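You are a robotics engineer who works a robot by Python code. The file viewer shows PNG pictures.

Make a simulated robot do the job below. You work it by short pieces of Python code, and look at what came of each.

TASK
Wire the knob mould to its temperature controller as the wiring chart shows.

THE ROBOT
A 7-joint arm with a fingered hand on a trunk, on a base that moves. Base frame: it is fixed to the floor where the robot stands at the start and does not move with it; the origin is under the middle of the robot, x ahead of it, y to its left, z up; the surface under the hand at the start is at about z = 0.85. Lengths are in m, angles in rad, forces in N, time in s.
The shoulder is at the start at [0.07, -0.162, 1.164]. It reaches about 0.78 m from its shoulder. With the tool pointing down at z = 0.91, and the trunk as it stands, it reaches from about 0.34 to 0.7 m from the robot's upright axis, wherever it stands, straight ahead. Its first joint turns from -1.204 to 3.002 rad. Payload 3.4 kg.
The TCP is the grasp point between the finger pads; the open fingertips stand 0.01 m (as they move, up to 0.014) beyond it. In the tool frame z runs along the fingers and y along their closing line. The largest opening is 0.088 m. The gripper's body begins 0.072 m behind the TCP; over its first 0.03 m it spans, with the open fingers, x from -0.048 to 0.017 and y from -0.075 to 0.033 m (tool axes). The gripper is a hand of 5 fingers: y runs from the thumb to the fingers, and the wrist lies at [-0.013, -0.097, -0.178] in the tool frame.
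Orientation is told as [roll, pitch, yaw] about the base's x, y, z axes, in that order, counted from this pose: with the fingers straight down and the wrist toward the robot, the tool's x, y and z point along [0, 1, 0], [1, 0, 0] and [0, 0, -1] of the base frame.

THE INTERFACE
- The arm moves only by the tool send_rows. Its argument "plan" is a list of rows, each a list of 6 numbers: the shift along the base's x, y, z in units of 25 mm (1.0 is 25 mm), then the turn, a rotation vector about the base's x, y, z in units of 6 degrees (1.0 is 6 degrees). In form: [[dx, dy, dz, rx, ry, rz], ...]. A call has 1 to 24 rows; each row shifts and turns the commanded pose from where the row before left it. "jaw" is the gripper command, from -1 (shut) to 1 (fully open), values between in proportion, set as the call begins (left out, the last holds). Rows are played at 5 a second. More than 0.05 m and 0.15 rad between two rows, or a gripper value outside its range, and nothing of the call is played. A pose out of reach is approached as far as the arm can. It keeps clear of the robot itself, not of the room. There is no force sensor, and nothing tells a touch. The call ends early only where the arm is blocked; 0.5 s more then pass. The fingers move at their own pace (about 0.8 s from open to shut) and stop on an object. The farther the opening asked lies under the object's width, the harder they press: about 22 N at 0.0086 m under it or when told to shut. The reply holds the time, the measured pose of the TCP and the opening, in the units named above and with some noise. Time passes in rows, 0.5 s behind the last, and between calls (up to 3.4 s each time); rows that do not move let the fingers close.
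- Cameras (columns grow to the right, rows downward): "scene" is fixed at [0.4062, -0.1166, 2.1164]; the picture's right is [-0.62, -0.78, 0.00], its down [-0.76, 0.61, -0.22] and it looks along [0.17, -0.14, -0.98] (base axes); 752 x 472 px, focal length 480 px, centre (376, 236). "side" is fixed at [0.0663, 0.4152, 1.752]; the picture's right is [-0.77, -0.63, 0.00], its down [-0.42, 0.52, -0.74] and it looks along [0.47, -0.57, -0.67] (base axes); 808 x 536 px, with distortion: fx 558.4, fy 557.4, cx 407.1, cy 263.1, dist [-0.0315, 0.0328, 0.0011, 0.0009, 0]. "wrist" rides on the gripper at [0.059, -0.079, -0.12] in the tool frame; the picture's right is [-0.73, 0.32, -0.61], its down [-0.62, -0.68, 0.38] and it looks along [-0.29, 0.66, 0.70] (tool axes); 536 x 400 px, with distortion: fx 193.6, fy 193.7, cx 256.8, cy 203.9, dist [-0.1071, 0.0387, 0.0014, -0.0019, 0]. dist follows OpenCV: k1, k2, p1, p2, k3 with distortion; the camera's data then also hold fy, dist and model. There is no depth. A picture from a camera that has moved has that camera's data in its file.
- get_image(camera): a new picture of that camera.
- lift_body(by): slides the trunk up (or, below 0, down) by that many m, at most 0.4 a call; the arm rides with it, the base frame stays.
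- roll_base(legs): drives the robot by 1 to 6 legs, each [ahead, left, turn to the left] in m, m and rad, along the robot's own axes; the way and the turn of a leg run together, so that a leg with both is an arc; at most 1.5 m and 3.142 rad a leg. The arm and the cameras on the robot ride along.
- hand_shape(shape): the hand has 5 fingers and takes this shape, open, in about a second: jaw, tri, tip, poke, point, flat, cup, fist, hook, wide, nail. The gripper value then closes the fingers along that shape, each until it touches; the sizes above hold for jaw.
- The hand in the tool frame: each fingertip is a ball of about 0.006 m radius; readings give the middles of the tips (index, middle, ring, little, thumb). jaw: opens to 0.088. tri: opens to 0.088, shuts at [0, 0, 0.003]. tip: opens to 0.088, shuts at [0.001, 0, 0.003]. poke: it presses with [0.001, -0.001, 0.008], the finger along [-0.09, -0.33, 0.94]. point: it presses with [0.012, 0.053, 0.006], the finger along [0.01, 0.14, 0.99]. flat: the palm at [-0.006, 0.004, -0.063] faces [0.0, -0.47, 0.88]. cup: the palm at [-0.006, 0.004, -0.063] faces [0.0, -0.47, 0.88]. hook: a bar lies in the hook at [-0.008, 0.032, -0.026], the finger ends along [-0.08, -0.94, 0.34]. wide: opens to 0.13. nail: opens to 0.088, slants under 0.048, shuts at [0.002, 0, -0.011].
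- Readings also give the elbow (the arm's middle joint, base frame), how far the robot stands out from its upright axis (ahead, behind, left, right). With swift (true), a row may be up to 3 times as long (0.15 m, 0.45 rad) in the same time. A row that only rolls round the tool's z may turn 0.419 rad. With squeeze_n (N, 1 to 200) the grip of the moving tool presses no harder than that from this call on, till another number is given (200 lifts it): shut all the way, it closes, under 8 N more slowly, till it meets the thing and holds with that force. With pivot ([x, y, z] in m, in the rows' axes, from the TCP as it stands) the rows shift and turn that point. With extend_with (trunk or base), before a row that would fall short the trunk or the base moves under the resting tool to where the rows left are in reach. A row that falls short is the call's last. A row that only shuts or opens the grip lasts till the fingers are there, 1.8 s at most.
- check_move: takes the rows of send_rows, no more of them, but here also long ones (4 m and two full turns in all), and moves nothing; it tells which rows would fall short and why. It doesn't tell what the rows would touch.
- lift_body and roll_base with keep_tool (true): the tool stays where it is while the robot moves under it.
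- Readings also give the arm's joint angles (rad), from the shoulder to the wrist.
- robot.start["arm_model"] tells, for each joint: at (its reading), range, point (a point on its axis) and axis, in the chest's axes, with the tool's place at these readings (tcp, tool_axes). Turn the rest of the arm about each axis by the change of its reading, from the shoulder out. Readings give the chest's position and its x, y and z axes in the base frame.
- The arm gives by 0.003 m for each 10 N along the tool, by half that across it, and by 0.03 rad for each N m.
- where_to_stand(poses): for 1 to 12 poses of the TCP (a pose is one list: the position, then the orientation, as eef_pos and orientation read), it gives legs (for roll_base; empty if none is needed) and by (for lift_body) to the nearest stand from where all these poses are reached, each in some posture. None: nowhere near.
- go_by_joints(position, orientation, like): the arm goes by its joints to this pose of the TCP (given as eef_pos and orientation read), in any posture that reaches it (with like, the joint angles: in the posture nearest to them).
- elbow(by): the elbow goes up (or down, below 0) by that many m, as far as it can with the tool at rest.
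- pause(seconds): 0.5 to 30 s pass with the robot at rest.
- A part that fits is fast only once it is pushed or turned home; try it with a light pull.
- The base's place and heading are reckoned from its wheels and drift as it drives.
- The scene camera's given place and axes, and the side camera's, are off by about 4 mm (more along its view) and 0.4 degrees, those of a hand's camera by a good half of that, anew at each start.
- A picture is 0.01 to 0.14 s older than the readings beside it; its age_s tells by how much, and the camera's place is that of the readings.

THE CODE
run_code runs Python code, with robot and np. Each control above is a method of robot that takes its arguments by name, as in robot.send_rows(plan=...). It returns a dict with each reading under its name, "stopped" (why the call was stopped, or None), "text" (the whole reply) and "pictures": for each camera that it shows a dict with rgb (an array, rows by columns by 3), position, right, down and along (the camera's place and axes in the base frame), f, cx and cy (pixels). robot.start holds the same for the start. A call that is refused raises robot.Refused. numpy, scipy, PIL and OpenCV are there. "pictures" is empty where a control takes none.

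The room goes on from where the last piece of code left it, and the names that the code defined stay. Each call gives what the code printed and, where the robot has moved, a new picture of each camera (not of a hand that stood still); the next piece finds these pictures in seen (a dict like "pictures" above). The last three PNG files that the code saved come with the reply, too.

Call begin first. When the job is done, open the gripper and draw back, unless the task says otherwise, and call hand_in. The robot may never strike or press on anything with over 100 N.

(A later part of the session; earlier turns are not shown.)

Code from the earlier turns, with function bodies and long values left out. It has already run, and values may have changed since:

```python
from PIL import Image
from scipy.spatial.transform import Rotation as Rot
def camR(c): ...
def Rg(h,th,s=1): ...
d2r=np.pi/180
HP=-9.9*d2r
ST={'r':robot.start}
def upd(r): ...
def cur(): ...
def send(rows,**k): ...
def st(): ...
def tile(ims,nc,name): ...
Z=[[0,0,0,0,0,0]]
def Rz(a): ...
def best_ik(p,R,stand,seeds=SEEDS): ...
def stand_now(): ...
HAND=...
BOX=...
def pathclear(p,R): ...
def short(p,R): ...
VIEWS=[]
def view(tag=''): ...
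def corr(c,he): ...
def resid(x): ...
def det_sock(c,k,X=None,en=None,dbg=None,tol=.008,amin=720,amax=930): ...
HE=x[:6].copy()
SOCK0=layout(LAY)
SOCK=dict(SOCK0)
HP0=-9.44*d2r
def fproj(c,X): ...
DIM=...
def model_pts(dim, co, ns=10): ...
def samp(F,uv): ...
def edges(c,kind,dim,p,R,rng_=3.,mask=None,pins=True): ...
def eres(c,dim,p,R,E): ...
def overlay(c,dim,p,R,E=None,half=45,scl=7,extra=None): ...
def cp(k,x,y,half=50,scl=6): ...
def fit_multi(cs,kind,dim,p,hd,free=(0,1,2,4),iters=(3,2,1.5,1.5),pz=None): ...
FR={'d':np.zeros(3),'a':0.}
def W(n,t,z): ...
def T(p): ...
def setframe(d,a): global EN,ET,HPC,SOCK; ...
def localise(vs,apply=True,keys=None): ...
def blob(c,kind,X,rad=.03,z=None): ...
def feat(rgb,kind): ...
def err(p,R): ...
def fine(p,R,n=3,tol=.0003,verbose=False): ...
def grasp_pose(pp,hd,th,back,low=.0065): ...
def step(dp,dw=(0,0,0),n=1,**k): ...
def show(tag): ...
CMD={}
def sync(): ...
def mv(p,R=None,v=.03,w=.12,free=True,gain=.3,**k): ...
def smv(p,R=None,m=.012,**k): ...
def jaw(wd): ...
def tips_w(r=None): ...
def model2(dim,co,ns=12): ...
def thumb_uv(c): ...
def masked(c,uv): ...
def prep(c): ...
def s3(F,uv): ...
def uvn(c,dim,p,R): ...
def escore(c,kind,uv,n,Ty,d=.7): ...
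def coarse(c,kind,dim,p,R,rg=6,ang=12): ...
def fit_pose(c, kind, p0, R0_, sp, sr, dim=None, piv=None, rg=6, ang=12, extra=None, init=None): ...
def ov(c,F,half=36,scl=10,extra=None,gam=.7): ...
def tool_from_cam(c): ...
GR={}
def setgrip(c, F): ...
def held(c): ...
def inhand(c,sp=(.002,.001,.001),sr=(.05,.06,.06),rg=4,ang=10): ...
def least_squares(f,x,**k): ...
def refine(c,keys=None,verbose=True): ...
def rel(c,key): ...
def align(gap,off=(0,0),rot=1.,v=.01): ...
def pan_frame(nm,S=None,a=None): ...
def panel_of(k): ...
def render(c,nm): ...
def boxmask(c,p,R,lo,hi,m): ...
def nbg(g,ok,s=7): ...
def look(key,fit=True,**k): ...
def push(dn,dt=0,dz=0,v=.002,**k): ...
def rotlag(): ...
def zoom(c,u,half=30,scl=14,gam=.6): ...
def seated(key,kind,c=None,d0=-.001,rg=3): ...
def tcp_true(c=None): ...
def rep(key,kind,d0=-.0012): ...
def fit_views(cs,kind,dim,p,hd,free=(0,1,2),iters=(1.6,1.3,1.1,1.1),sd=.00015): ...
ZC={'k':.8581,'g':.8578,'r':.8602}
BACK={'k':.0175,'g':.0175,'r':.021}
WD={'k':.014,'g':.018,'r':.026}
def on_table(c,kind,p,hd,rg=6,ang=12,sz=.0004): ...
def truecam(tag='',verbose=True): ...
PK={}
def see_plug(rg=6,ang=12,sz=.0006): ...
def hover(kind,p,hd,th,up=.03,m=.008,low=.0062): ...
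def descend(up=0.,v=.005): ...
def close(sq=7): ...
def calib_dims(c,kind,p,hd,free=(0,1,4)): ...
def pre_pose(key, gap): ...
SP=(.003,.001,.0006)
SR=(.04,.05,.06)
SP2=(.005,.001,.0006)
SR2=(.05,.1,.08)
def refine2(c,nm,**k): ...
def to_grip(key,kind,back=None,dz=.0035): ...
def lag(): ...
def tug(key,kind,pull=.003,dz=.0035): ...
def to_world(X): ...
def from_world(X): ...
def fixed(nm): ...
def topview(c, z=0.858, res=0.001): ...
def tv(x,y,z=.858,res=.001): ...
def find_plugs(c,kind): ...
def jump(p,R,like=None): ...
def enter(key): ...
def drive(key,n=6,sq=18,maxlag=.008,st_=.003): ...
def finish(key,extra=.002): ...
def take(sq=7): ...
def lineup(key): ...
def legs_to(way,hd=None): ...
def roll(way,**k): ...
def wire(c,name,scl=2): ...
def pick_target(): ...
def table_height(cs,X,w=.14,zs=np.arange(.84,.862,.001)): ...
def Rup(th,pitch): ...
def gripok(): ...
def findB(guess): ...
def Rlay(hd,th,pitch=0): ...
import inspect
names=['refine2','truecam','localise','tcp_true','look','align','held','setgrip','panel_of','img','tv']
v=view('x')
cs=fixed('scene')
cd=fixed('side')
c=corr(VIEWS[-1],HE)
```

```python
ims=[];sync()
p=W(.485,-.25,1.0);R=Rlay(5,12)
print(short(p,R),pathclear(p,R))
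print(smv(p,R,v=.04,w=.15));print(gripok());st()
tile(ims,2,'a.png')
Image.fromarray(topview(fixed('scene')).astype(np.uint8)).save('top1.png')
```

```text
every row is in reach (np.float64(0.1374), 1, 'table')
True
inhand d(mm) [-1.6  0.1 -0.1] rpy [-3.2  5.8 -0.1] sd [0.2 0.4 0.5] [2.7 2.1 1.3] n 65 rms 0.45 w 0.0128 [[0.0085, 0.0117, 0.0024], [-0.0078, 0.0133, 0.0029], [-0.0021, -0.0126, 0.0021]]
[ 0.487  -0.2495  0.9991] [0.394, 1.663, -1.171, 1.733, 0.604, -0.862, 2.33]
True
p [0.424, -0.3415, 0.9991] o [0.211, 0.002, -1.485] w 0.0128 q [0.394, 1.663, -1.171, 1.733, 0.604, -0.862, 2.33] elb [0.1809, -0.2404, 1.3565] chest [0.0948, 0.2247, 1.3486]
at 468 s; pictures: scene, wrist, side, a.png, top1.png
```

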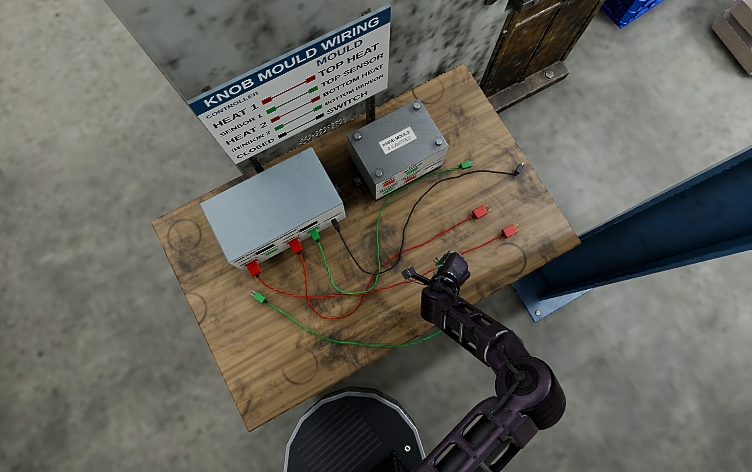

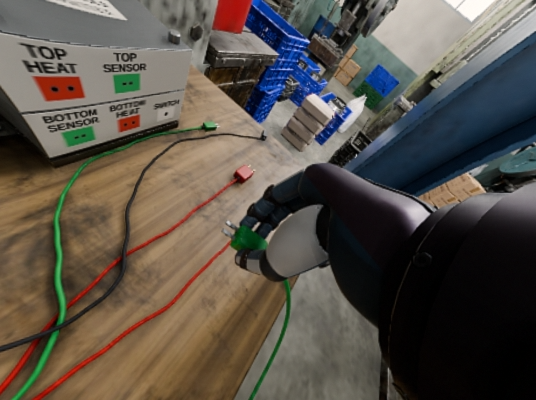

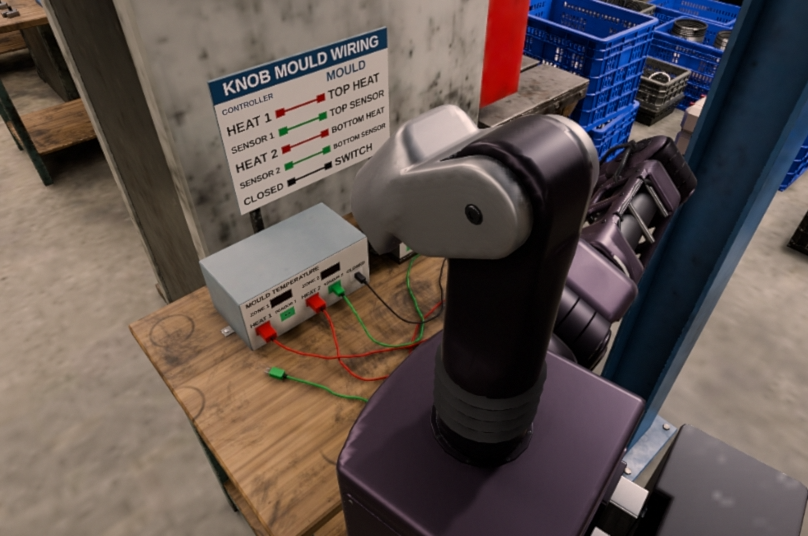

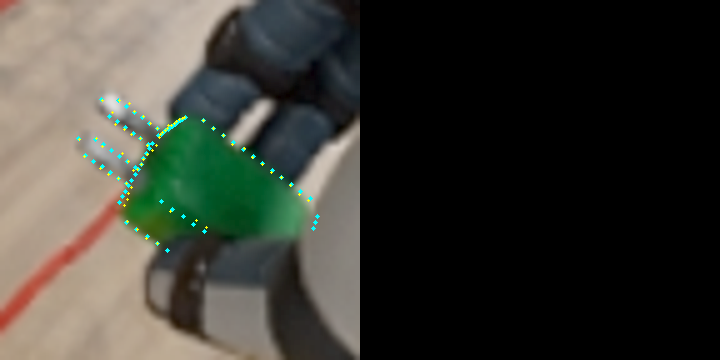

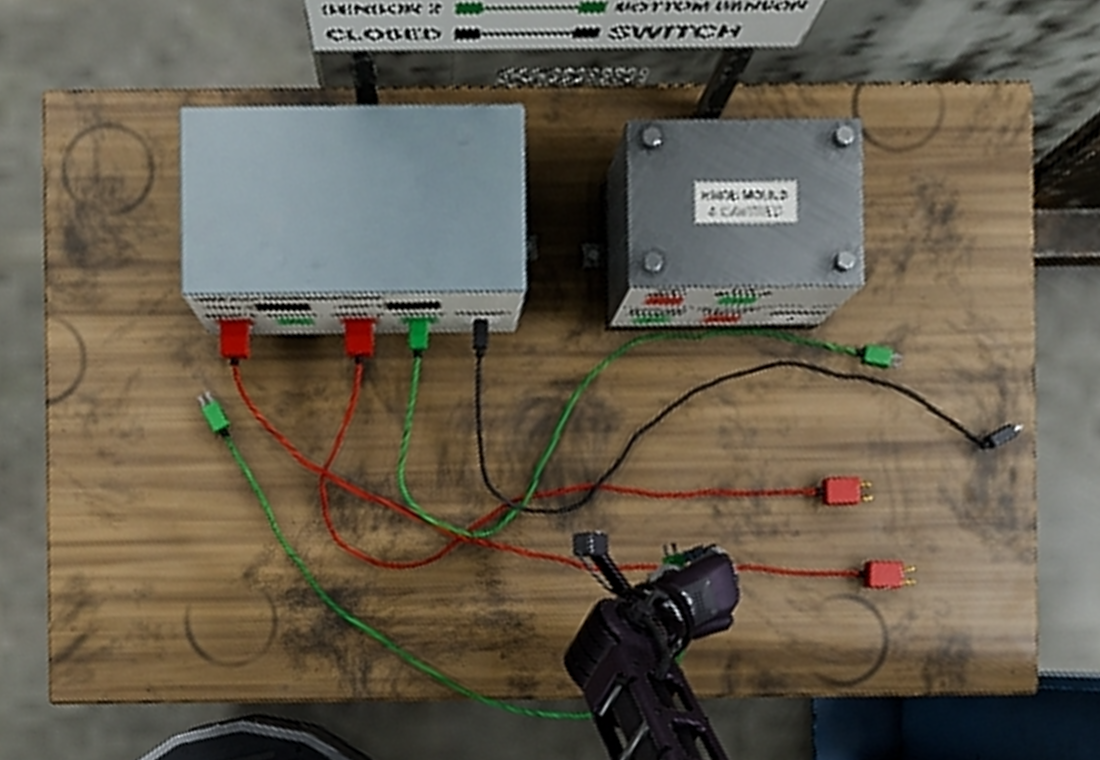

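```python
for hd in(-35,-45,-60):
  for pos in[(.47,-.33),(.47,-.37),(.545,-.33)]:
    for zt in(1.35,1.28,1.22):
      s=list(stand_now());s[3]=zt
      b=best_ik(W(*pos,.861),Rlay(hd,0),s,seeds=[np.array(ST['r']['joint angles'])]);print(hd,pos,zt,round(b[0],2),np.round(b[1],2),np.round(T(b[2]),2))
    print(short(W(*pos,.861),Rlay(hd,0)))
```

```text
-35 (0.47, -0.33) 1.35 0.15 [ 0.66  0.85 -1.17  0.18  1.04 -0.96  1.79] [ 0.34 -0.09  1.19]
-35 (0.47, -0.33) 1.28 0.24 [ 0.68  1.24 -1.32  0.89  1.07 -1.17  2.1 ] [ 0.3  -0.15  1.19]
-35 (0.47, -0.33) 1.22 0.11 [ 0.76  1.4  -1.3   1.11  1.06 -1.31  2.11] [ 0.28 -0.17  1.17]
every row is in reach
-35 (0.47, -0.37) 1.35 -0.04 [ 0.64  0.88 -1.18  0.13  1.09 -0.93  1.71] [ 0.31 -0.12  1.21]
-35 (0.47, -0.37) 1.28 0.33 [ 0.69  1.12 -1.22  0.52  1.08 -1.09  1.83] [ 0.32 -0.13  1.16]
-35 (0.47, -0.37) 1.22 0.18 [ 0.75  1.33 -1.26  0.85  1.08 -1.23  1.92] [ 0.29 -0.16  1.15]
would fall short: row 3 (row 3: the arm is stretched; short by 0.024 m and 0.087 rad; the last pose is in reach with the trunk moved by -0.2 m; with extend_with the robot looks for a place from which the rows are in reach)
-35 (0.545, -0.33) 1.35 -0.05 [ 0.77  0.78 -1.08  0.13  0.84 -1.03  1.79] [ 0.34 -0.1   1.2 ]
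-35 (0.545, -0.33) 1.28 -0.03 [ 0.9   0.83 -0.96  0.13  0.7  -1.14  1.68] [ 0.35 -0.1   1.15]
-35 (0.545, -0.33) 1.22 0.11 [ 0.98  1.05 -1.29  0.5   0.97 -1.3   1.81] [ 0.36 -0.11  1.13]
would fall short: row 3 (row 3: the arm is stretched; short by 0.036 m and 0.157 rad; the last pose is in reach with the trunk moved by -0.15 m; with extend_with the robot looks for a place from which the rows are in reach)
-45 (0.47, -0.33) 1.35 -0.02 [ 0.69  0.83 -1.14  0.13  1.02 -1.07  1.88] [ 0.32 -0.11  1.2 ]
-45 (0.47, -0.33) 1.28 0.18 [ 0.78  1.17 -1.41  0.73  1.17 -1.24  2.13] [ 0.32 -0.14  1.18]
-45 (0.47, -0.33) 1.22 0.05 [ 0.94  1.34 -1.49  0.98  1.17 -1.37  2.18] [ 0.3  -0.16  1.16]
would fall short: row 3 (row 3: the arm is stretched; short by 0.012 m and 0.07 rad; the last pose is in reach with the trunk moved by -0.15 m; with extend_with the robot looks for a place from which the rows are in reach)
-45 (0.47, -0.37) 1.35 -0.05 [ 0.66  0.87 -1.07  0.13  0.99 -1.05  1.82] [ 0.31 -0.12  1.2 ]
-45 (0.47, -0.37) 1.28 -0.01 [ 0.91  0.82 -1.04  0.03  0.9  -1.04  1.58] [ 0.35 -0.1   1.15]
-45 (0.47, -0.37) 1.22 0.11 [ 0.88  1.25 -1.37  0.67  1.15 -1.3   1.96] [ 0.32 -0.15  1.15]
would fall short: row 3 (row 3: the arm is stretched; short by 0.033 m and 0.157 rad; the last pose is in reach with the trunk moved by -0.1 m; with extend_with the robot looks for a place from which the rows are in reach)
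-45 (0.545, -0.33) 1.35 -0.06 [ 0.79  0.78 -1.04  0.13  0.82 -1.13  1.9 ] [ 0.34 -0.1   1.2 ]
-45 (0.545, -0.33) 1.28 -0.04 [ 0.92  0.82 -0.96  0.13  0.7  -1.25  1.81] [ 0.35 -0.1   1.16]
-45 (0.545, -0.33) 1.22 -0.01 [ 0.95  1.01 -1.05  0.46  0.79 -1.41  1.89] [ 0.41 -0.06  1.13]
would fall short: row 3 (row 3: the arm is stretched; short by 0.043 m and 0.227 rad; the last pose is in reach with the trunk moved by -0.2 m; with extend_with the robot looks for a place from which the rows are in reach)
-60 (0.47, -0.33) 1.35 -0.04 [ 0.72  0.83 -1.07  0.13  0.99 -1.24  2.04] [ 0.33 -0.11  1.2 ]
-60 (0.47, -0.33) 1.28 -0.0 [ 0.91  0.8  -1.23  0.03  1.1  -1.26  1.87] [ 0.36 -0.09  1.15]
-60 (0.47, -0.33) 1.22 0.01 [ 1.15  1.22 -1.82  0.72  1.42 -1.41  2.25] [ 0.33 -0.14  1.16]
would fall short: row 4 (row 4: the arm is stretched; short by 0.025 m and 0.175 rad; the last pose is in reach with the trunk moved by -0.1 m; with extend_with the robot looks for a place from which the rows are in reach)
-60 (0.47, -0.37) 1.35 -0.06 [ 0.69  0.87 -0.99  0.13  0.95 -1.2   1.99] [ 0.32 -0.12  1.21]
-60 (0.47, -0.37) 1.28 -0.03 [ 0.87  0.9  -0.91  0.03  0.77 -1.29  1.86] [ 0.34 -0.12  1.16]
-60 (0.47, -0.37) 1.22 -0.01 [ 0.84  1.14 -1.06  0.48  0.97 -1.41  2.01] [ 0.38 -0.1   1.12]
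would fall short: row 4 (row 4: the arm is stretched; short by 0.044 m and 0.279 rad; the last pose is in reach with the trunk moved by -0.2 m; with extend_with the robot looks for a place from which the rows are in reach)
-60 (0.545, -0.33) 1.35 -0.08 [ 0.82  0.79 -1.01  0.13  0.85 -1.26  2.08] [ 0.34 -0.1   1.21]
-60 (0.545, -0.33) 1.28 -0.05 [ 0.99  0.79 -1.01  0.03  0.77 -1.31  1.96] [ 0.37 -0.09  1.16]
-60 (0.545, -0.33) 1.22 -0.03 [ 0.99  1.   -1.08  0.43  0.85 -1.41  2.07] [ 0.41 -0.06  1.13]
would fall short: row 3, 4 (row 3: the arm is stretched; short by 0.01 m and 0.07 rad; no clear posture reaches the last pose from here; it does with the base 0.0 m ahead and -0.1 to the left and the trunk moved by -0.15; with extend_with the robot looks for a place from which the rows are in reach)
at 468 s; pictures: scene, wrist, side
```

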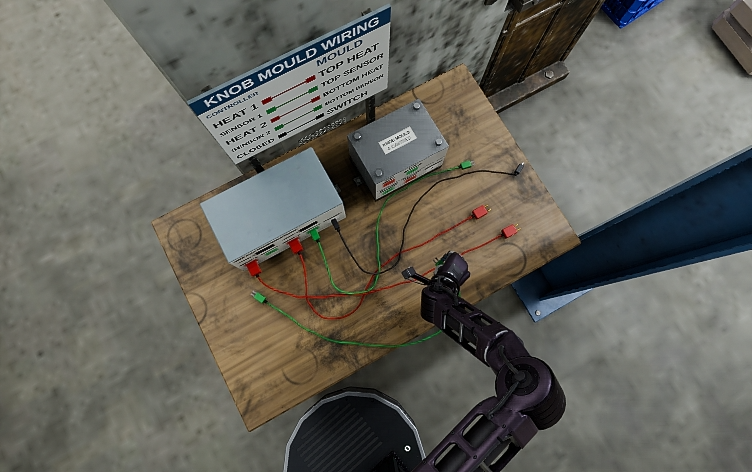

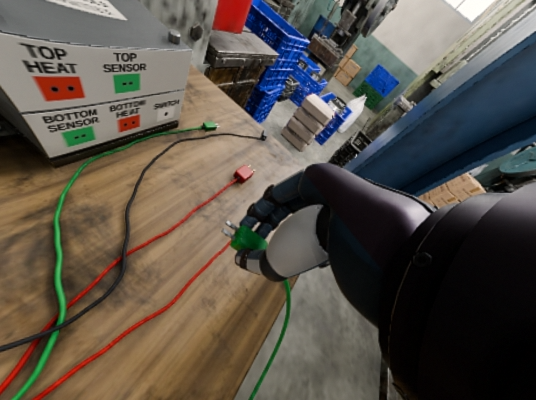

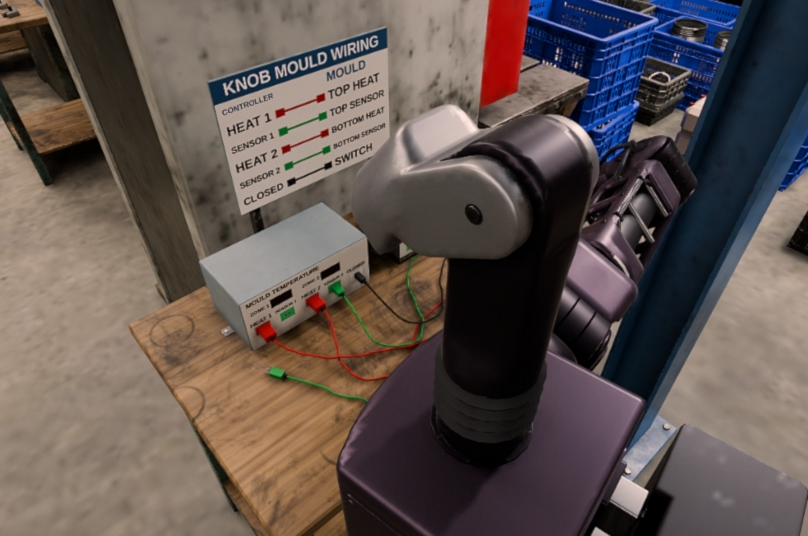

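```python
ims=[]
roll([(.07,.125)]);print(gripok())
p=W(.468,-.395,.91);R=Rlay(-30,3)
print(short(p,R),short(W(.468,-.395,.861),Rlay(-35,0)))
print(smv(p,R,v=.025,w=.12));print(gripok());st()
tile(ims,2,'a.png')
Image.fromarray(topview(fixed('scene')).astype(np.uint8)).save('top1.png')
```

```text
[[-0.02, -0.131, 0.0]] -> n,t [0.0696 0.1284] hd 0.9 tcp [ 0.4908 -0.3814  0.9995]
inhand d(mm) [-1.2  0.3 -0.1] rpy [2.6 1.7 0.4] sd [0.2 0.4 0.5] [2.  1.7 1.2] n 71 rms 0.39 w 0.0127 [[0.0085, 0.0117, 0.0024], [-0.0078, 0.0133, 0.0029], [-0.0016, -0.0124, 0.0035]]
[ 0.4909 -0.3819  0.9992] [0.394, 1.665, -1.171, 1.733, 0.606, -0.862, 2.328]
True
every row is in reach every row is in reach
True
inhand d(mm) [-0.8  0.4 -0.1] rpy [-1.3  6.  -0.6] sd [0.2 0.4 0.5] [2.2 1.8 1.2] n 62 rms 0.37 w 0.0121 [[0.0072, 0.0124, 0.0033], [-0.0056, 0.0123, 0.0027], [-0.0016, -0.0124, 0.0035]]
[ 0.4689 -0.3969  0.9101] [0.442, 1.293, -1.11, 1.29, 0.853, -1.251, 2.393]
True
p [0.3815, -0.4838, 0.9101] o [0.051, 0.001, -2.09] w 0.0121 q [0.442, 1.293, -1.11, 1.29, 0.853, -1.251, 2.393] elb [0.21, -0.3526, 1.2554] chest [0.0767, 0.0963, 1.3486]
at 474 s; pictures: scene, wrist, side, a.png, top1.png
```

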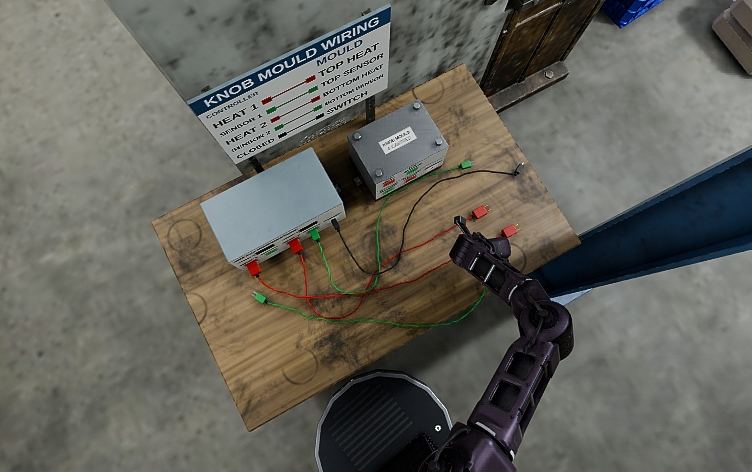

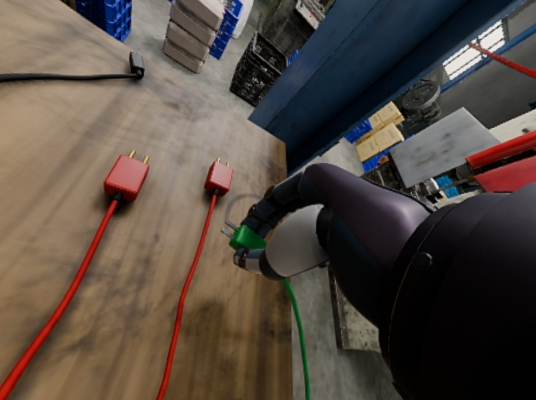

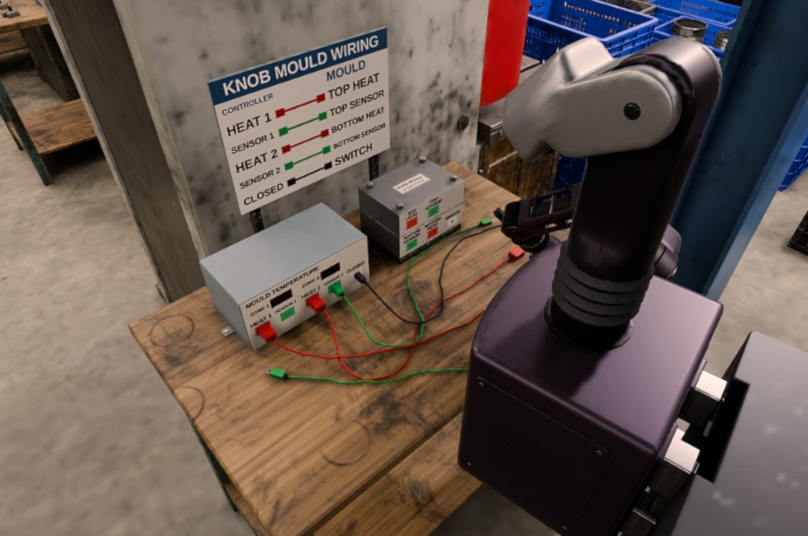

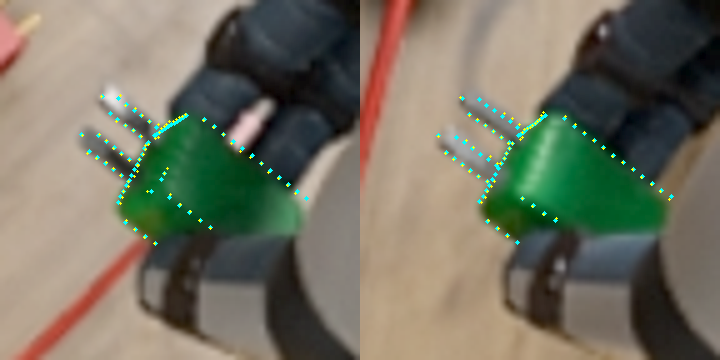

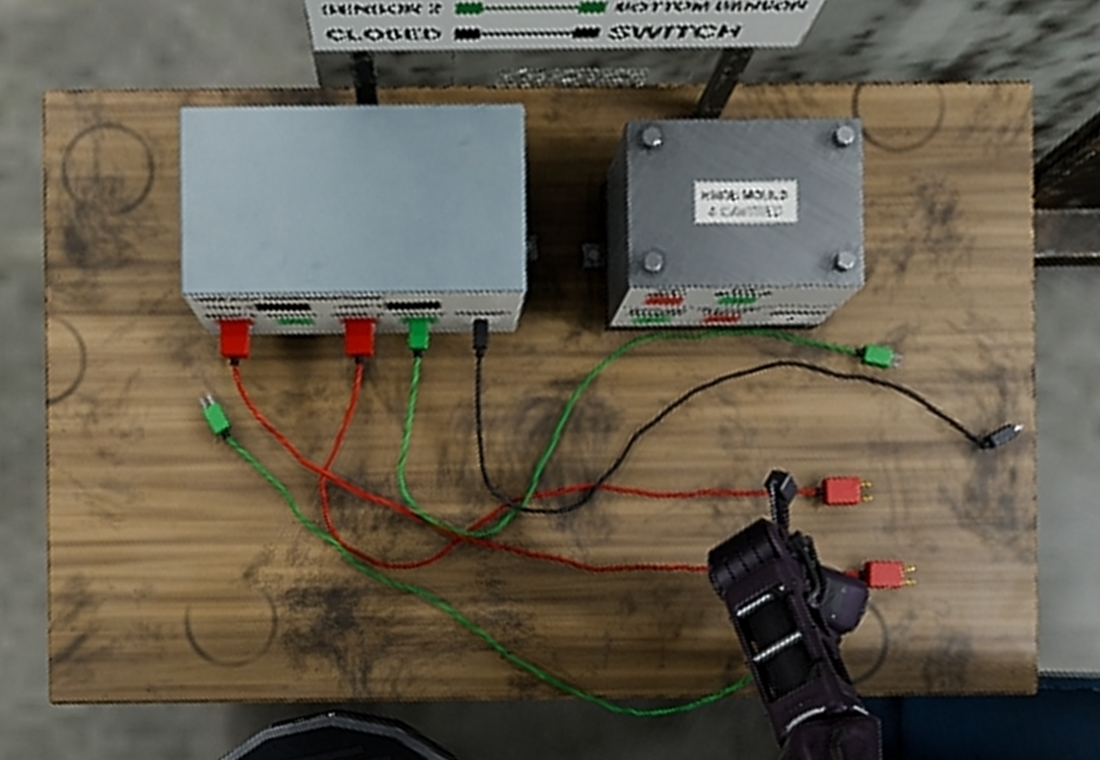

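```python
ims=[]
print(smv(W(.472,-.40,.875),Rlay(-38,0),v=.012,w=.08,m=.005));print(gripok())
c=corr(VIEWS[-1],HE);p,R=held(c);print(T(p),Rot.from_matrix(R).as_euler('ZYX')/d2r,T(cur()[0]))
dm=DIM['g'];cs_=np.array([[x,y,z] for x in(-dm[0],0) for y in(-.009,.009) for z in(-.007,.007)]);low=(p+cs_@R.T)[:,2].min();print('low',low,tips_w()[[0,1,4],2]-.006)
dz=min(low-.851+.0005,tips_w()[[0,1,4],2].min()-.006-.851)
mv(CMD['p']-[0,0,dz],v=.003,free=False);gripok();print(lag())
tile(ims,2,'a.png')
Image.fromarray(topview(fixed('scene')).astype(np.uint8)).save('top1.png')
```

```text
True
inhand d(mm) [-0.5  0.8 -0.3] rpy [-1.5  2.9 -2.4] sd [0.2 0.4 0.5] [2.5 2.  1.3] n 59 rms 0.32 w 0.0121 [[0.0072, 0.0124, 0.0033], [-0.0056, 0.0123, 0.0027], [-0.0016, -0.0124, 0.0035]]
[ 0.4715 -0.4004  0.8764] [0.501, 1.112, -1.089, 0.963, 0.901, -1.281, 2.295]
True
[ 0.4831 -0.4074  0.8717] [-41.3227   3.0056  -1.885 ] [ 0.4715 -0.4004  0.8764]
low 0.864382704871605 [0.8671 0.8677 0.8669]
inhand d(mm) [-0.2  0.6 -0.2] rpy [-2.4  3.3 -2. ] sd [0.2 0.4 0.5] [2.1 1.9 1.2] n 65 rms 0.34 w 0.0121 [[0.0072, 0.0124, 0.0033], [-0.0071, 0.0129, 0.0034], [0.0004, -0.0135, 0.0027]]
[ 0.4712 -0.4     0.8612] [0.501, 1.066, -1.091, 0.888, 0.888, -1.248, 2.276]
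[ 0.7 -0.1  0.2]
at 477 s; pictures: scene, wrist, side, a.png, top1.png
```

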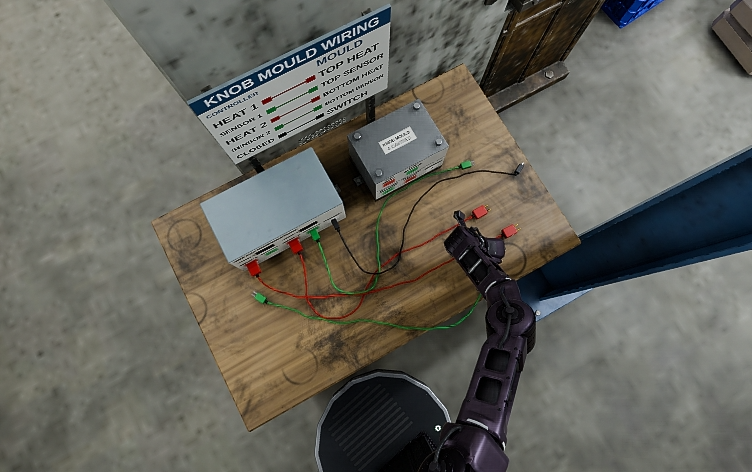

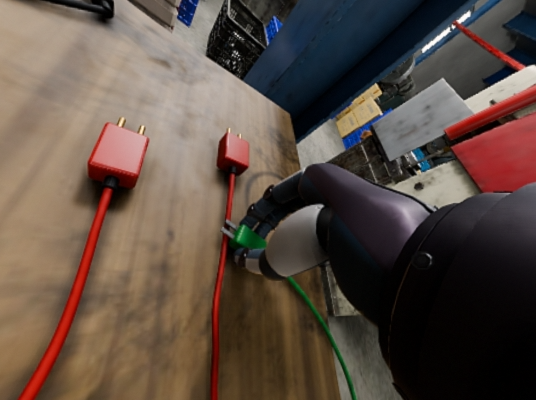

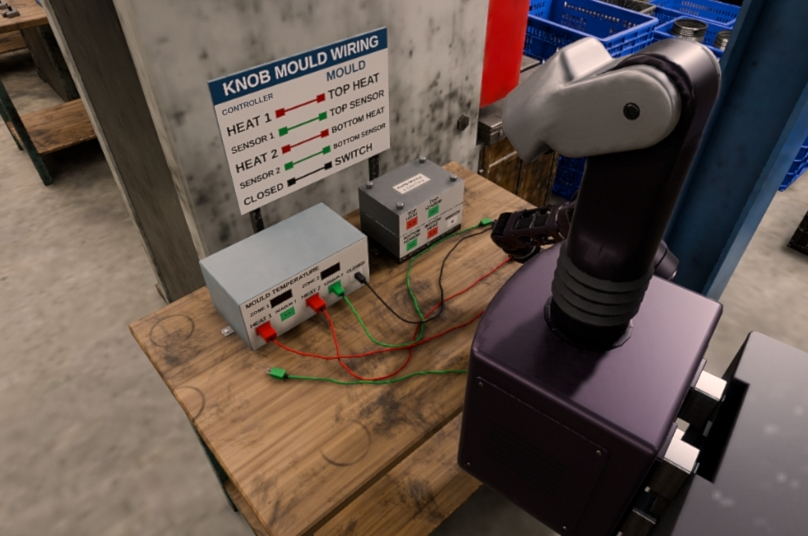

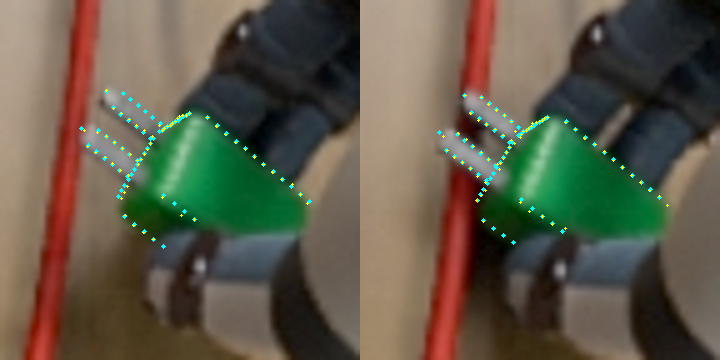

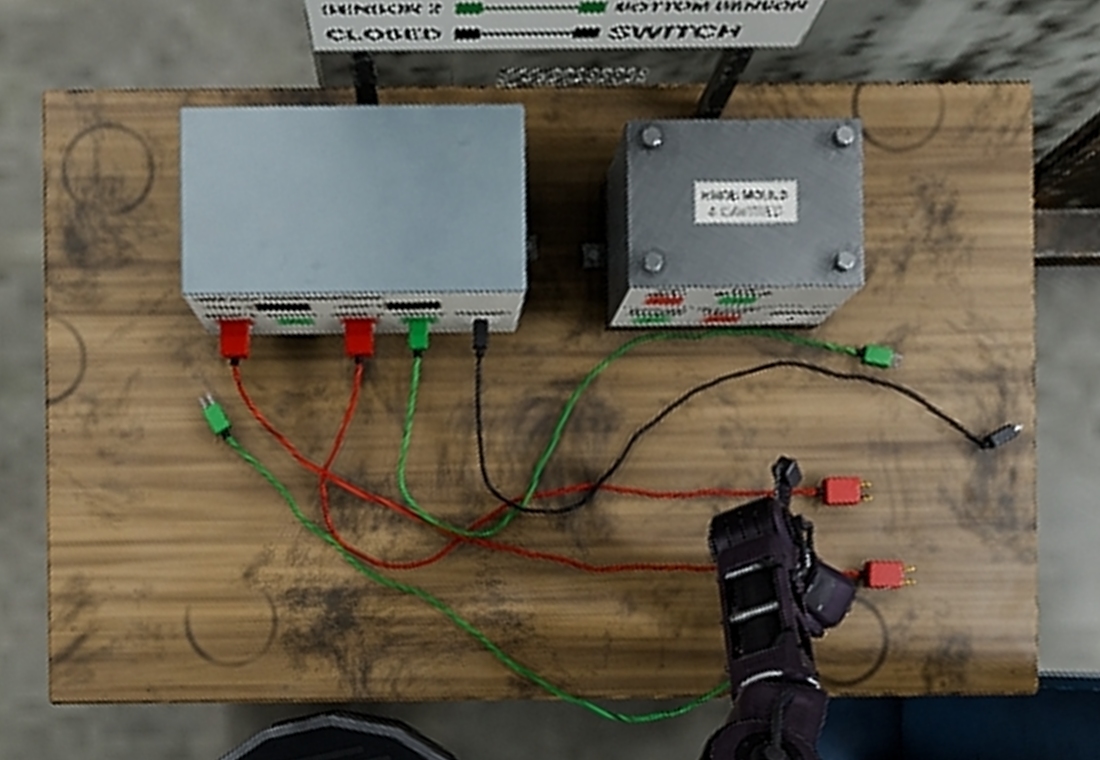

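```python
ims=[]
c=corr(VIEWS[-1],HE);p,R=held(c);PK.update(kind='g',p=p,hd=np.arctan2(R[1,0],R[0,0]),s=1,back=None)
send(Z*5,jaw=jaw(.028));GR['kind']=None
ims.append(see_plug(rg=5));upd(robot.pause(seconds=1.5));ims.append(see_plug(rg=5))
tile(ims,2,'a.png')
```

```text
cam by reading plug [ 0.4837 -0.4066  0.8578] hd -38.4 rel [14.1  0.1 -3.5] dh -0.3 dz 0.0 n 83 rms 0.32
cam by reading plug [ 0.4838 -0.4067  0.8578] hd -38.4 rel [14.2  0.2 -3.5] dh -0.3 dz 0.0 n 84 rms 0.34
at 482 s; pictures: scene, wrist, side, a.png
```

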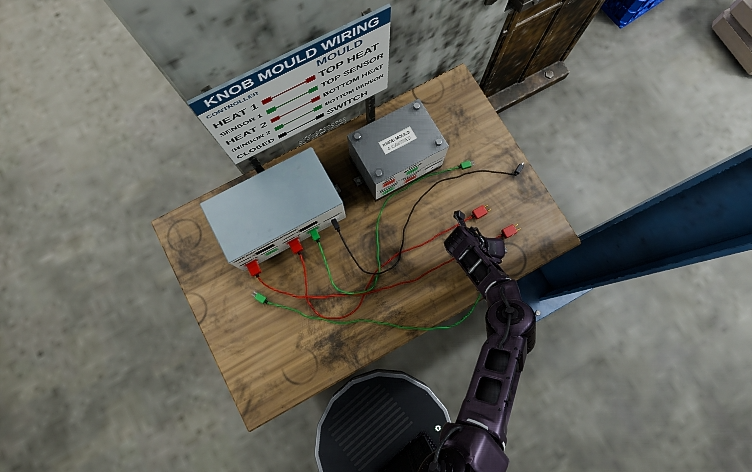

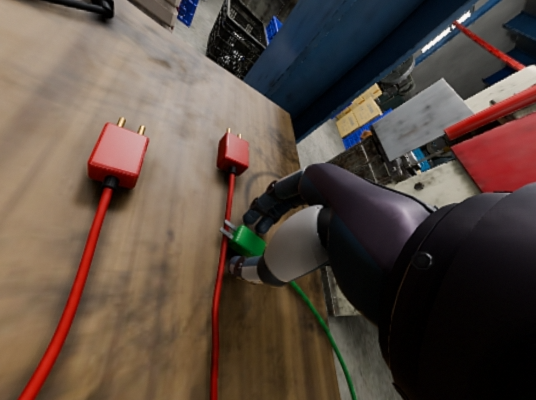

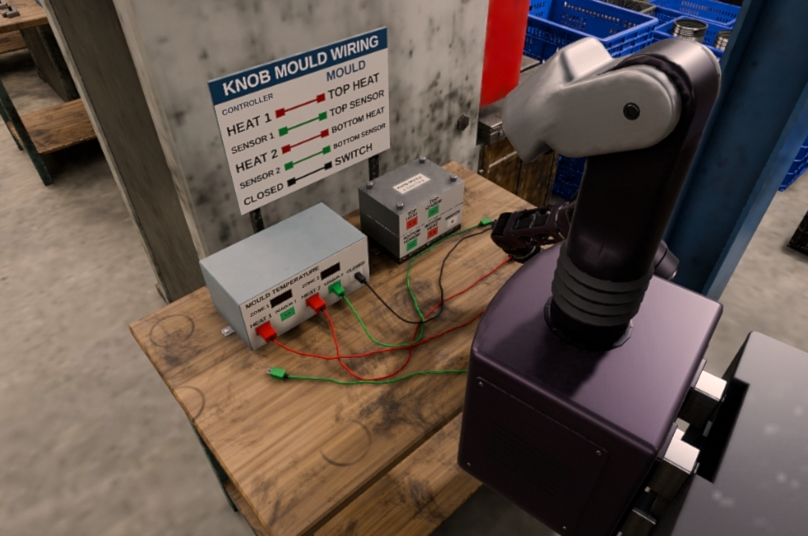

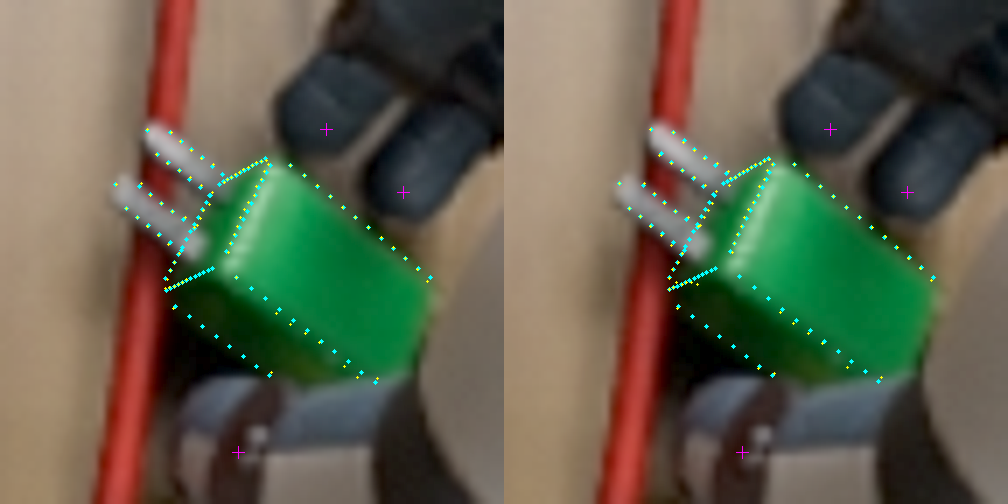

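```python
mv(CMD['p']+[0,0,.04],v=.01,free=False);print(smv(W(.48,-.33,1.04),Rg(0,18*d2r),v=.04));st()
c=fixed('scene');Image.fromarray(topview(c).astype(np.uint8)).save('top1.png');fp=find_plugs(c,'g')
for (n_,t_,h_,z_) in [(.08,.27,25,1.29),(.08,.27,25,1.34),(.08,.22,25,1.3),(.08,.33,20,1.3),(.08,.27,35,1.3)]:
    b=W(n_,t_,0);s=(b[0],b[1],h_*d2r,z_)
    out=[best_ik(p,R,s) for p,R in[(W(.665,.175,.861),Rg(20*d2r,18*d2r)),(W(.70,.09,.905),Rg(HPC,18*d2r)),(W(.73,.09,.905),Rg(HPC,18*d2r))]]
    print(n_,t_,h_,z_,[(round(o[0],2),np.round(o[1],2).tolist()) for o in out])
```

```text
True
p [0.4029, -0.4208, 1.0397] o [0.31, -0.001, -1.575] w 0.0265 q [0.356, 1.765, -1.103, 2.039, 0.534, -1.054, 2.616] elb [0.1546, -0.3684, 1.3865] chest [0.077, 0.0956, 1.3493]
g n,t [ 0.746 -0.029] axis 168 area 642
g n,t [ 0.723 -0.487] axis 72 area 476
g n,t [0.661 0.173] axis -162 area 499
0.08 0.27 25 1.29 [(np.float64(0.25), [0.27, -0.14, 0.72, 1.67, 2.5, 1.17, -2.09]), (np.float64(0.28), [0.74, -0.12, 1.21, 1.48, 1.98, 1.09, -1.95]), (np.float64(0.35), [0.8, -0.04, 1.22, 1.32, -1.22, -1.07, 1.27])]
0.08 0.27 25 1.34 [(np.float64(0.34), [0.2, -0.06, 0.63, 1.49, 2.52, 1.07, -1.89]), (np.float64(0.34), [0.63, -0.06, 1.14, 1.32, -1.11, -1.06, 1.37]), (np.float64(0.37), [0.68, 0.02, 1.13, 1.14, -1.16, -1.05, 1.46])]
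0.08 0.22 25 1.3 [(np.float64(0.23), [0.28, -0.17, 0.6, 1.59, 2.4, 1.18, -1.93]), (np.float64(0.23), [0.69, -0.17, 1.08, 1.43, -1.2, -1.16, 1.37]), (np.float64(0.3), [0.78, -0.1, 1.13, 1.26, 1.86, 1.11, -1.71])]
0.08 0.33 20 1.3 [(np.float64(0.28), [0.23, -0.05, 0.68, 1.62, -0.52, -1.14, 1.02]), (np.float64(0.34), [0.7, -0.05, 1.17, 1.4, -1.07, -1.07, 1.16]), (np.float64(0.35), [0.75, 0.03, 1.14, 1.22, -1.12, -1.06, 1.26])]
0.08 0.27 35 1.3 [(np.float64(0.27), [0.23, -0.09, 0.94, 1.7, 2.57, 1.14, -2.13]), (np.float64(0.38), [0.73, 0.01, 1.43, 1.52, -1.11, -1.03, 1.11]), (np.float64(0.38), [0.76, 0.09, 1.39, 1.36, -1.16, -1.03, 1.2])]
at 485 s; pictures: scene, wrist, side, top1.png
```

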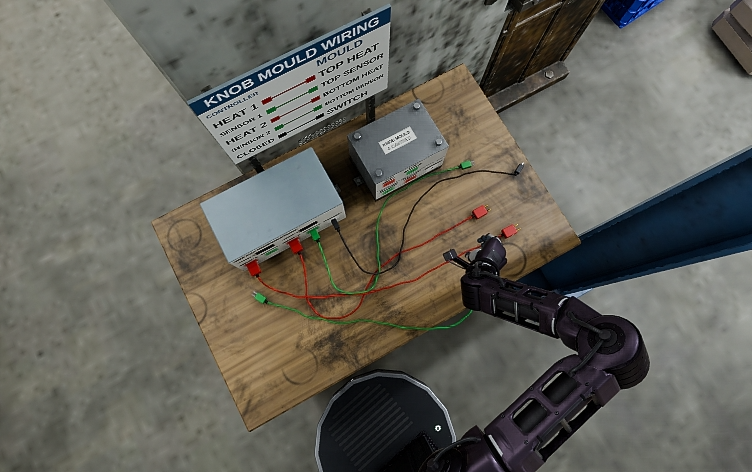

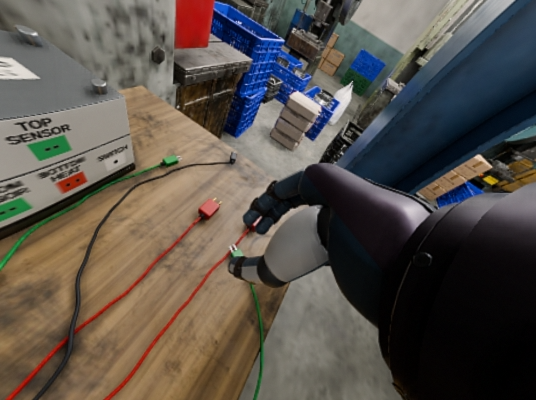

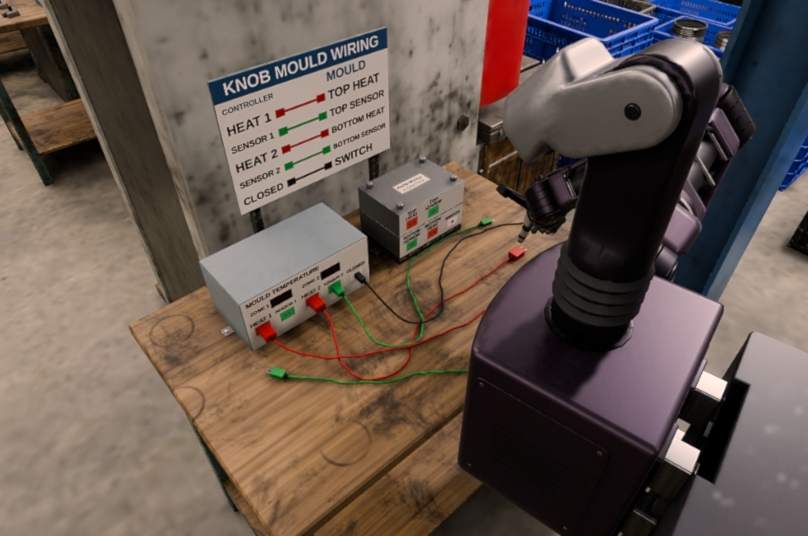

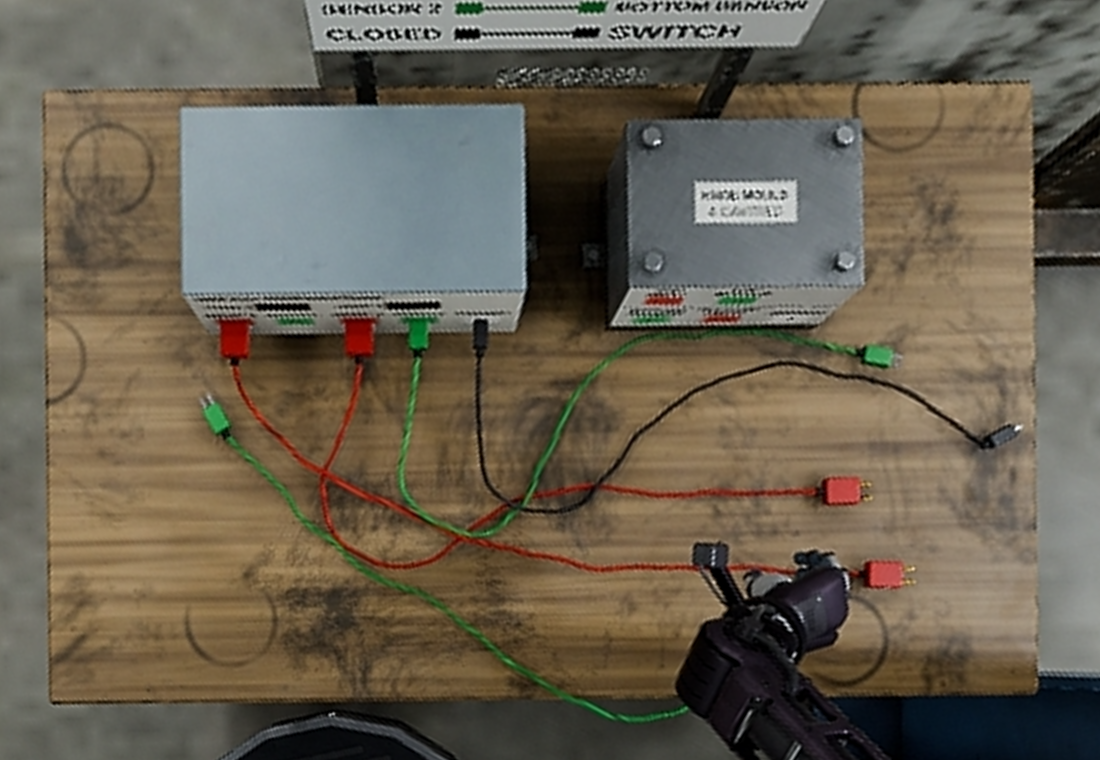

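```python
last={}
for v in VIEWS:
    if v['tag'] in('CL','S2','H2','H1'): last[v['tag']]=v
for k,v in last.items(): print(k,v['r']['joint angles'],v['r']['robot x, y, heading'],v['r']['chest position'],v['r']['elbow'])
print({k:v for k,v in ST['r'].items() if 'stand' in k or 'out' in k})
v1=view('loc');print(smv(W(.52,-.2,1.02),Rg(5*d2r,18*d2r),v=.04));v2=view('loc')
for v in(v1,v2):
    c=corr(v,HE)
    for k in('TH','TS','BS','BH','S1'):
        if ((SOCK[k]-c['position'])@camR(c))[2]>.05: print(k,det_sock(c,k,tol=.03,amin=500,amax=1300),fproj(c,SOCK[k]))
```

```text
CL [0.382, 1.372, -0.972, 1.178, 0.785, -1.04, 2.489] [0.1174, 0.2535, 0.441] [0.1243, 0.2506, 1.2916] [0.4269, -0.1152, 1.2172]
S2 [0.67, 0.185, 1.264, 1.335, -0.941, -1.096, 1.077] [0.1174, 0.2535, 0.441] [0.1251, 0.2515, 1.2907] [0.467, 0.1426, 1.0623]
H2 [0.459, 0.133, 0.941, 1.452, -0.775, -1.23, 1.332] [0.1174, 0.2535, 0.441] [0.1249, 0.2518, 1.2896] [0.4187, 0.1436, 1.0262]
H1 [0.44, 0.033, 0.651, 1.278, -0.902, -1.299, 1.777] [0.1174, 0.2535, 0.441] [0.1243, 0.2519, 1.3401] [0.4023, 0.1743, 1.0715]
{"joints allow a turn about the tool's z of": [0.698, -1.222], 'stands out': [0.355, 0.261, 0.261, 0.574]}
True
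TH None [-69.6351 160.1944]
TS None [ 43.3791 138.3334]
BS None [ -0.7461 201.6286]
BH None [ 66.2715 174.4579]
TH None [130.9924 123.5587]
TS None [170.0292 111.3934]
BS None [135.8852 157.3084]
BH None [168.9892 142.571 ]
S1 None [-23159.6317   7060.2134]
at 488 s; pictures: scene, wrist, side
```

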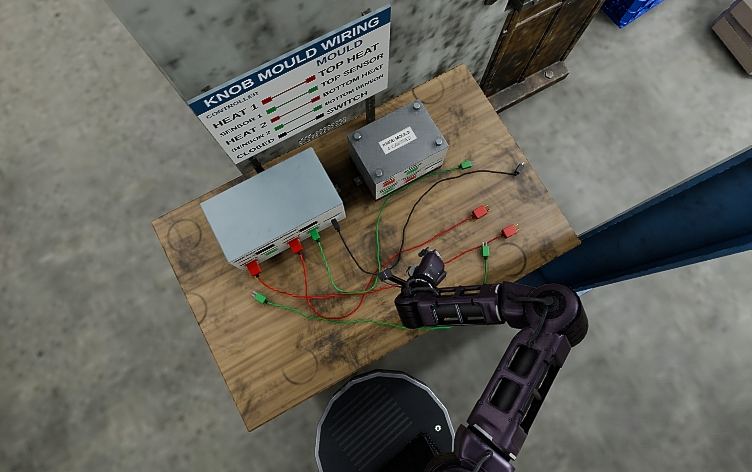

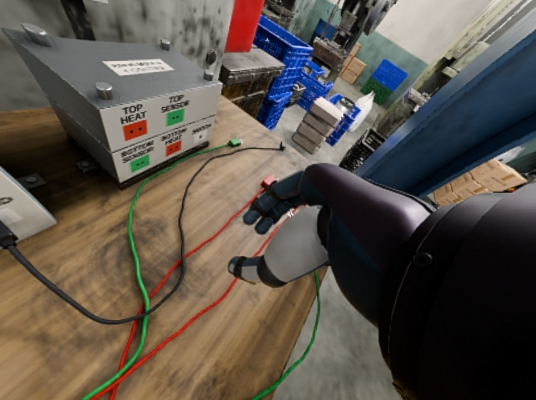

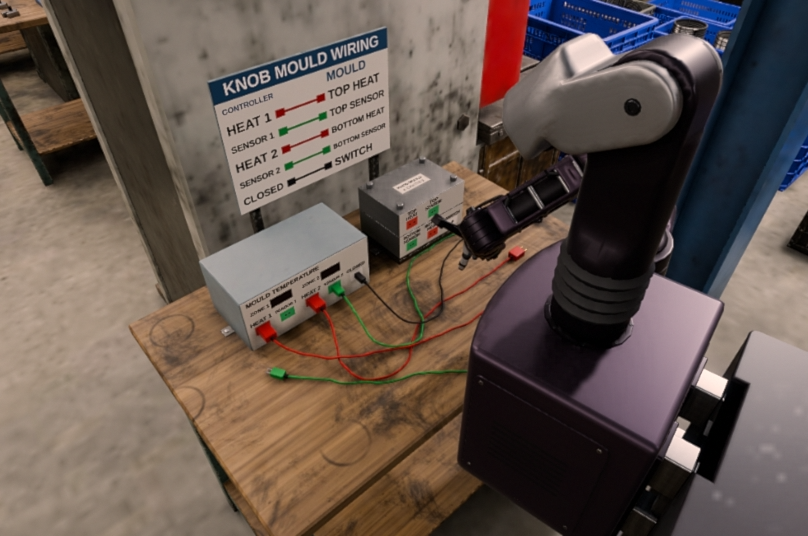

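```python
def coarse_loc(obs,sa=.01):
    def f(x): return np.r_[np.concatenate([fproj(corr(v,HE),Rz(x[2])@SOCK0[k]+[x[0],x[1],0])-uv for v,k,uv in obs]),(x[2]-FR['a'])/sa]
    s=least_squares(f,[*FR['d'][:2],FR['a']],x_scale=.001);print(s.x,np.round(s.fun,1));setframe([s.x[0],s.x[1],0],s.x[2])
coarse_loc([(v2,'TH',(135,130)),(v2,'TS',(175,117)),(v2,'BS',(140,162)),(v2,'BH',(173,148)),(v1,'TS',(49,147)),(v1,'BH',(72,183))])
localise([v1,v2],keys=['TH','TS','BS','BH']);x,y,h=ST['r']['robot x, y, heading'];print(T([x,y,0]),h/d2r,T(cur()[0]))
```

```text
[-0.0264 -0.004  -0.0008] [ 0.5  0.3 -0.3  0.1 -0.2  1.6  0.1  0.   0.5 -0.3 -0.9 -1.3 -0.6]
frame [-0.0205  0.0056 -0.0002] -0.884090032326953 n 3 [(0, 'TS'), (1, 'TH'), (1, 'TS')] rms 0.021329489697782252
[[ 0.2 -0.   0.3 -0.2 -0.7  0.1]
 [-0.2  0.  -0.3  0.4  0.5 -0.3]]
[0.0766 0.1115 0.0002] 0.8594366926962348 [ 0.533  -0.2075  1.0203]
at 488 s; pictures: none, as the robot has not moved
```

```python
print(smv(W(.50,-.2,1.08),v=.04))
roll([(.075,.27),('turn',25*d2r)]);st()
upd(robot.lift_body(by=float(1.335-ST['r']['chest position'][2])));sync();st()
```

```text
would fall short: row 1 (row 1: joint 3, 6 at its end (1 is at the shoulder); short by 0.047 m and 0.017 rad; another posture of the arm reaches the last pose; with extend_with the robot looks for a place from which the rows are in reach)
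False
[[0.03, 0.156, 0.0], [0.0, 0.0, 0.421]] -> n,t [0.0767 0.2642] hd 25.2 tcp [0.6221 0.165  1.0205]
p [0.6215, 0.0513, 1.0203] o [0.316, 0.0, -1.054] w 0.0265 q [1.489, 1.382, -2.161, 2.149, 0.503, -1.412, 2.719] elb [0.4349, -0.0983, 1.3305] chest [0.1068, 0.2501, 1.3522]
p [0.6223, 0.0532, 1.0033] o [0.315, 0.002, -1.054] w 0.0265 q [1.529, 1.375, -2.206, 2.147, 0.504, -1.407, 2.728] elb [0.4369, -0.0973, 1.3162] chest [0.1072, 0.2493, 1.3352]
at 492 s; pictures: scene, wrist, side
```

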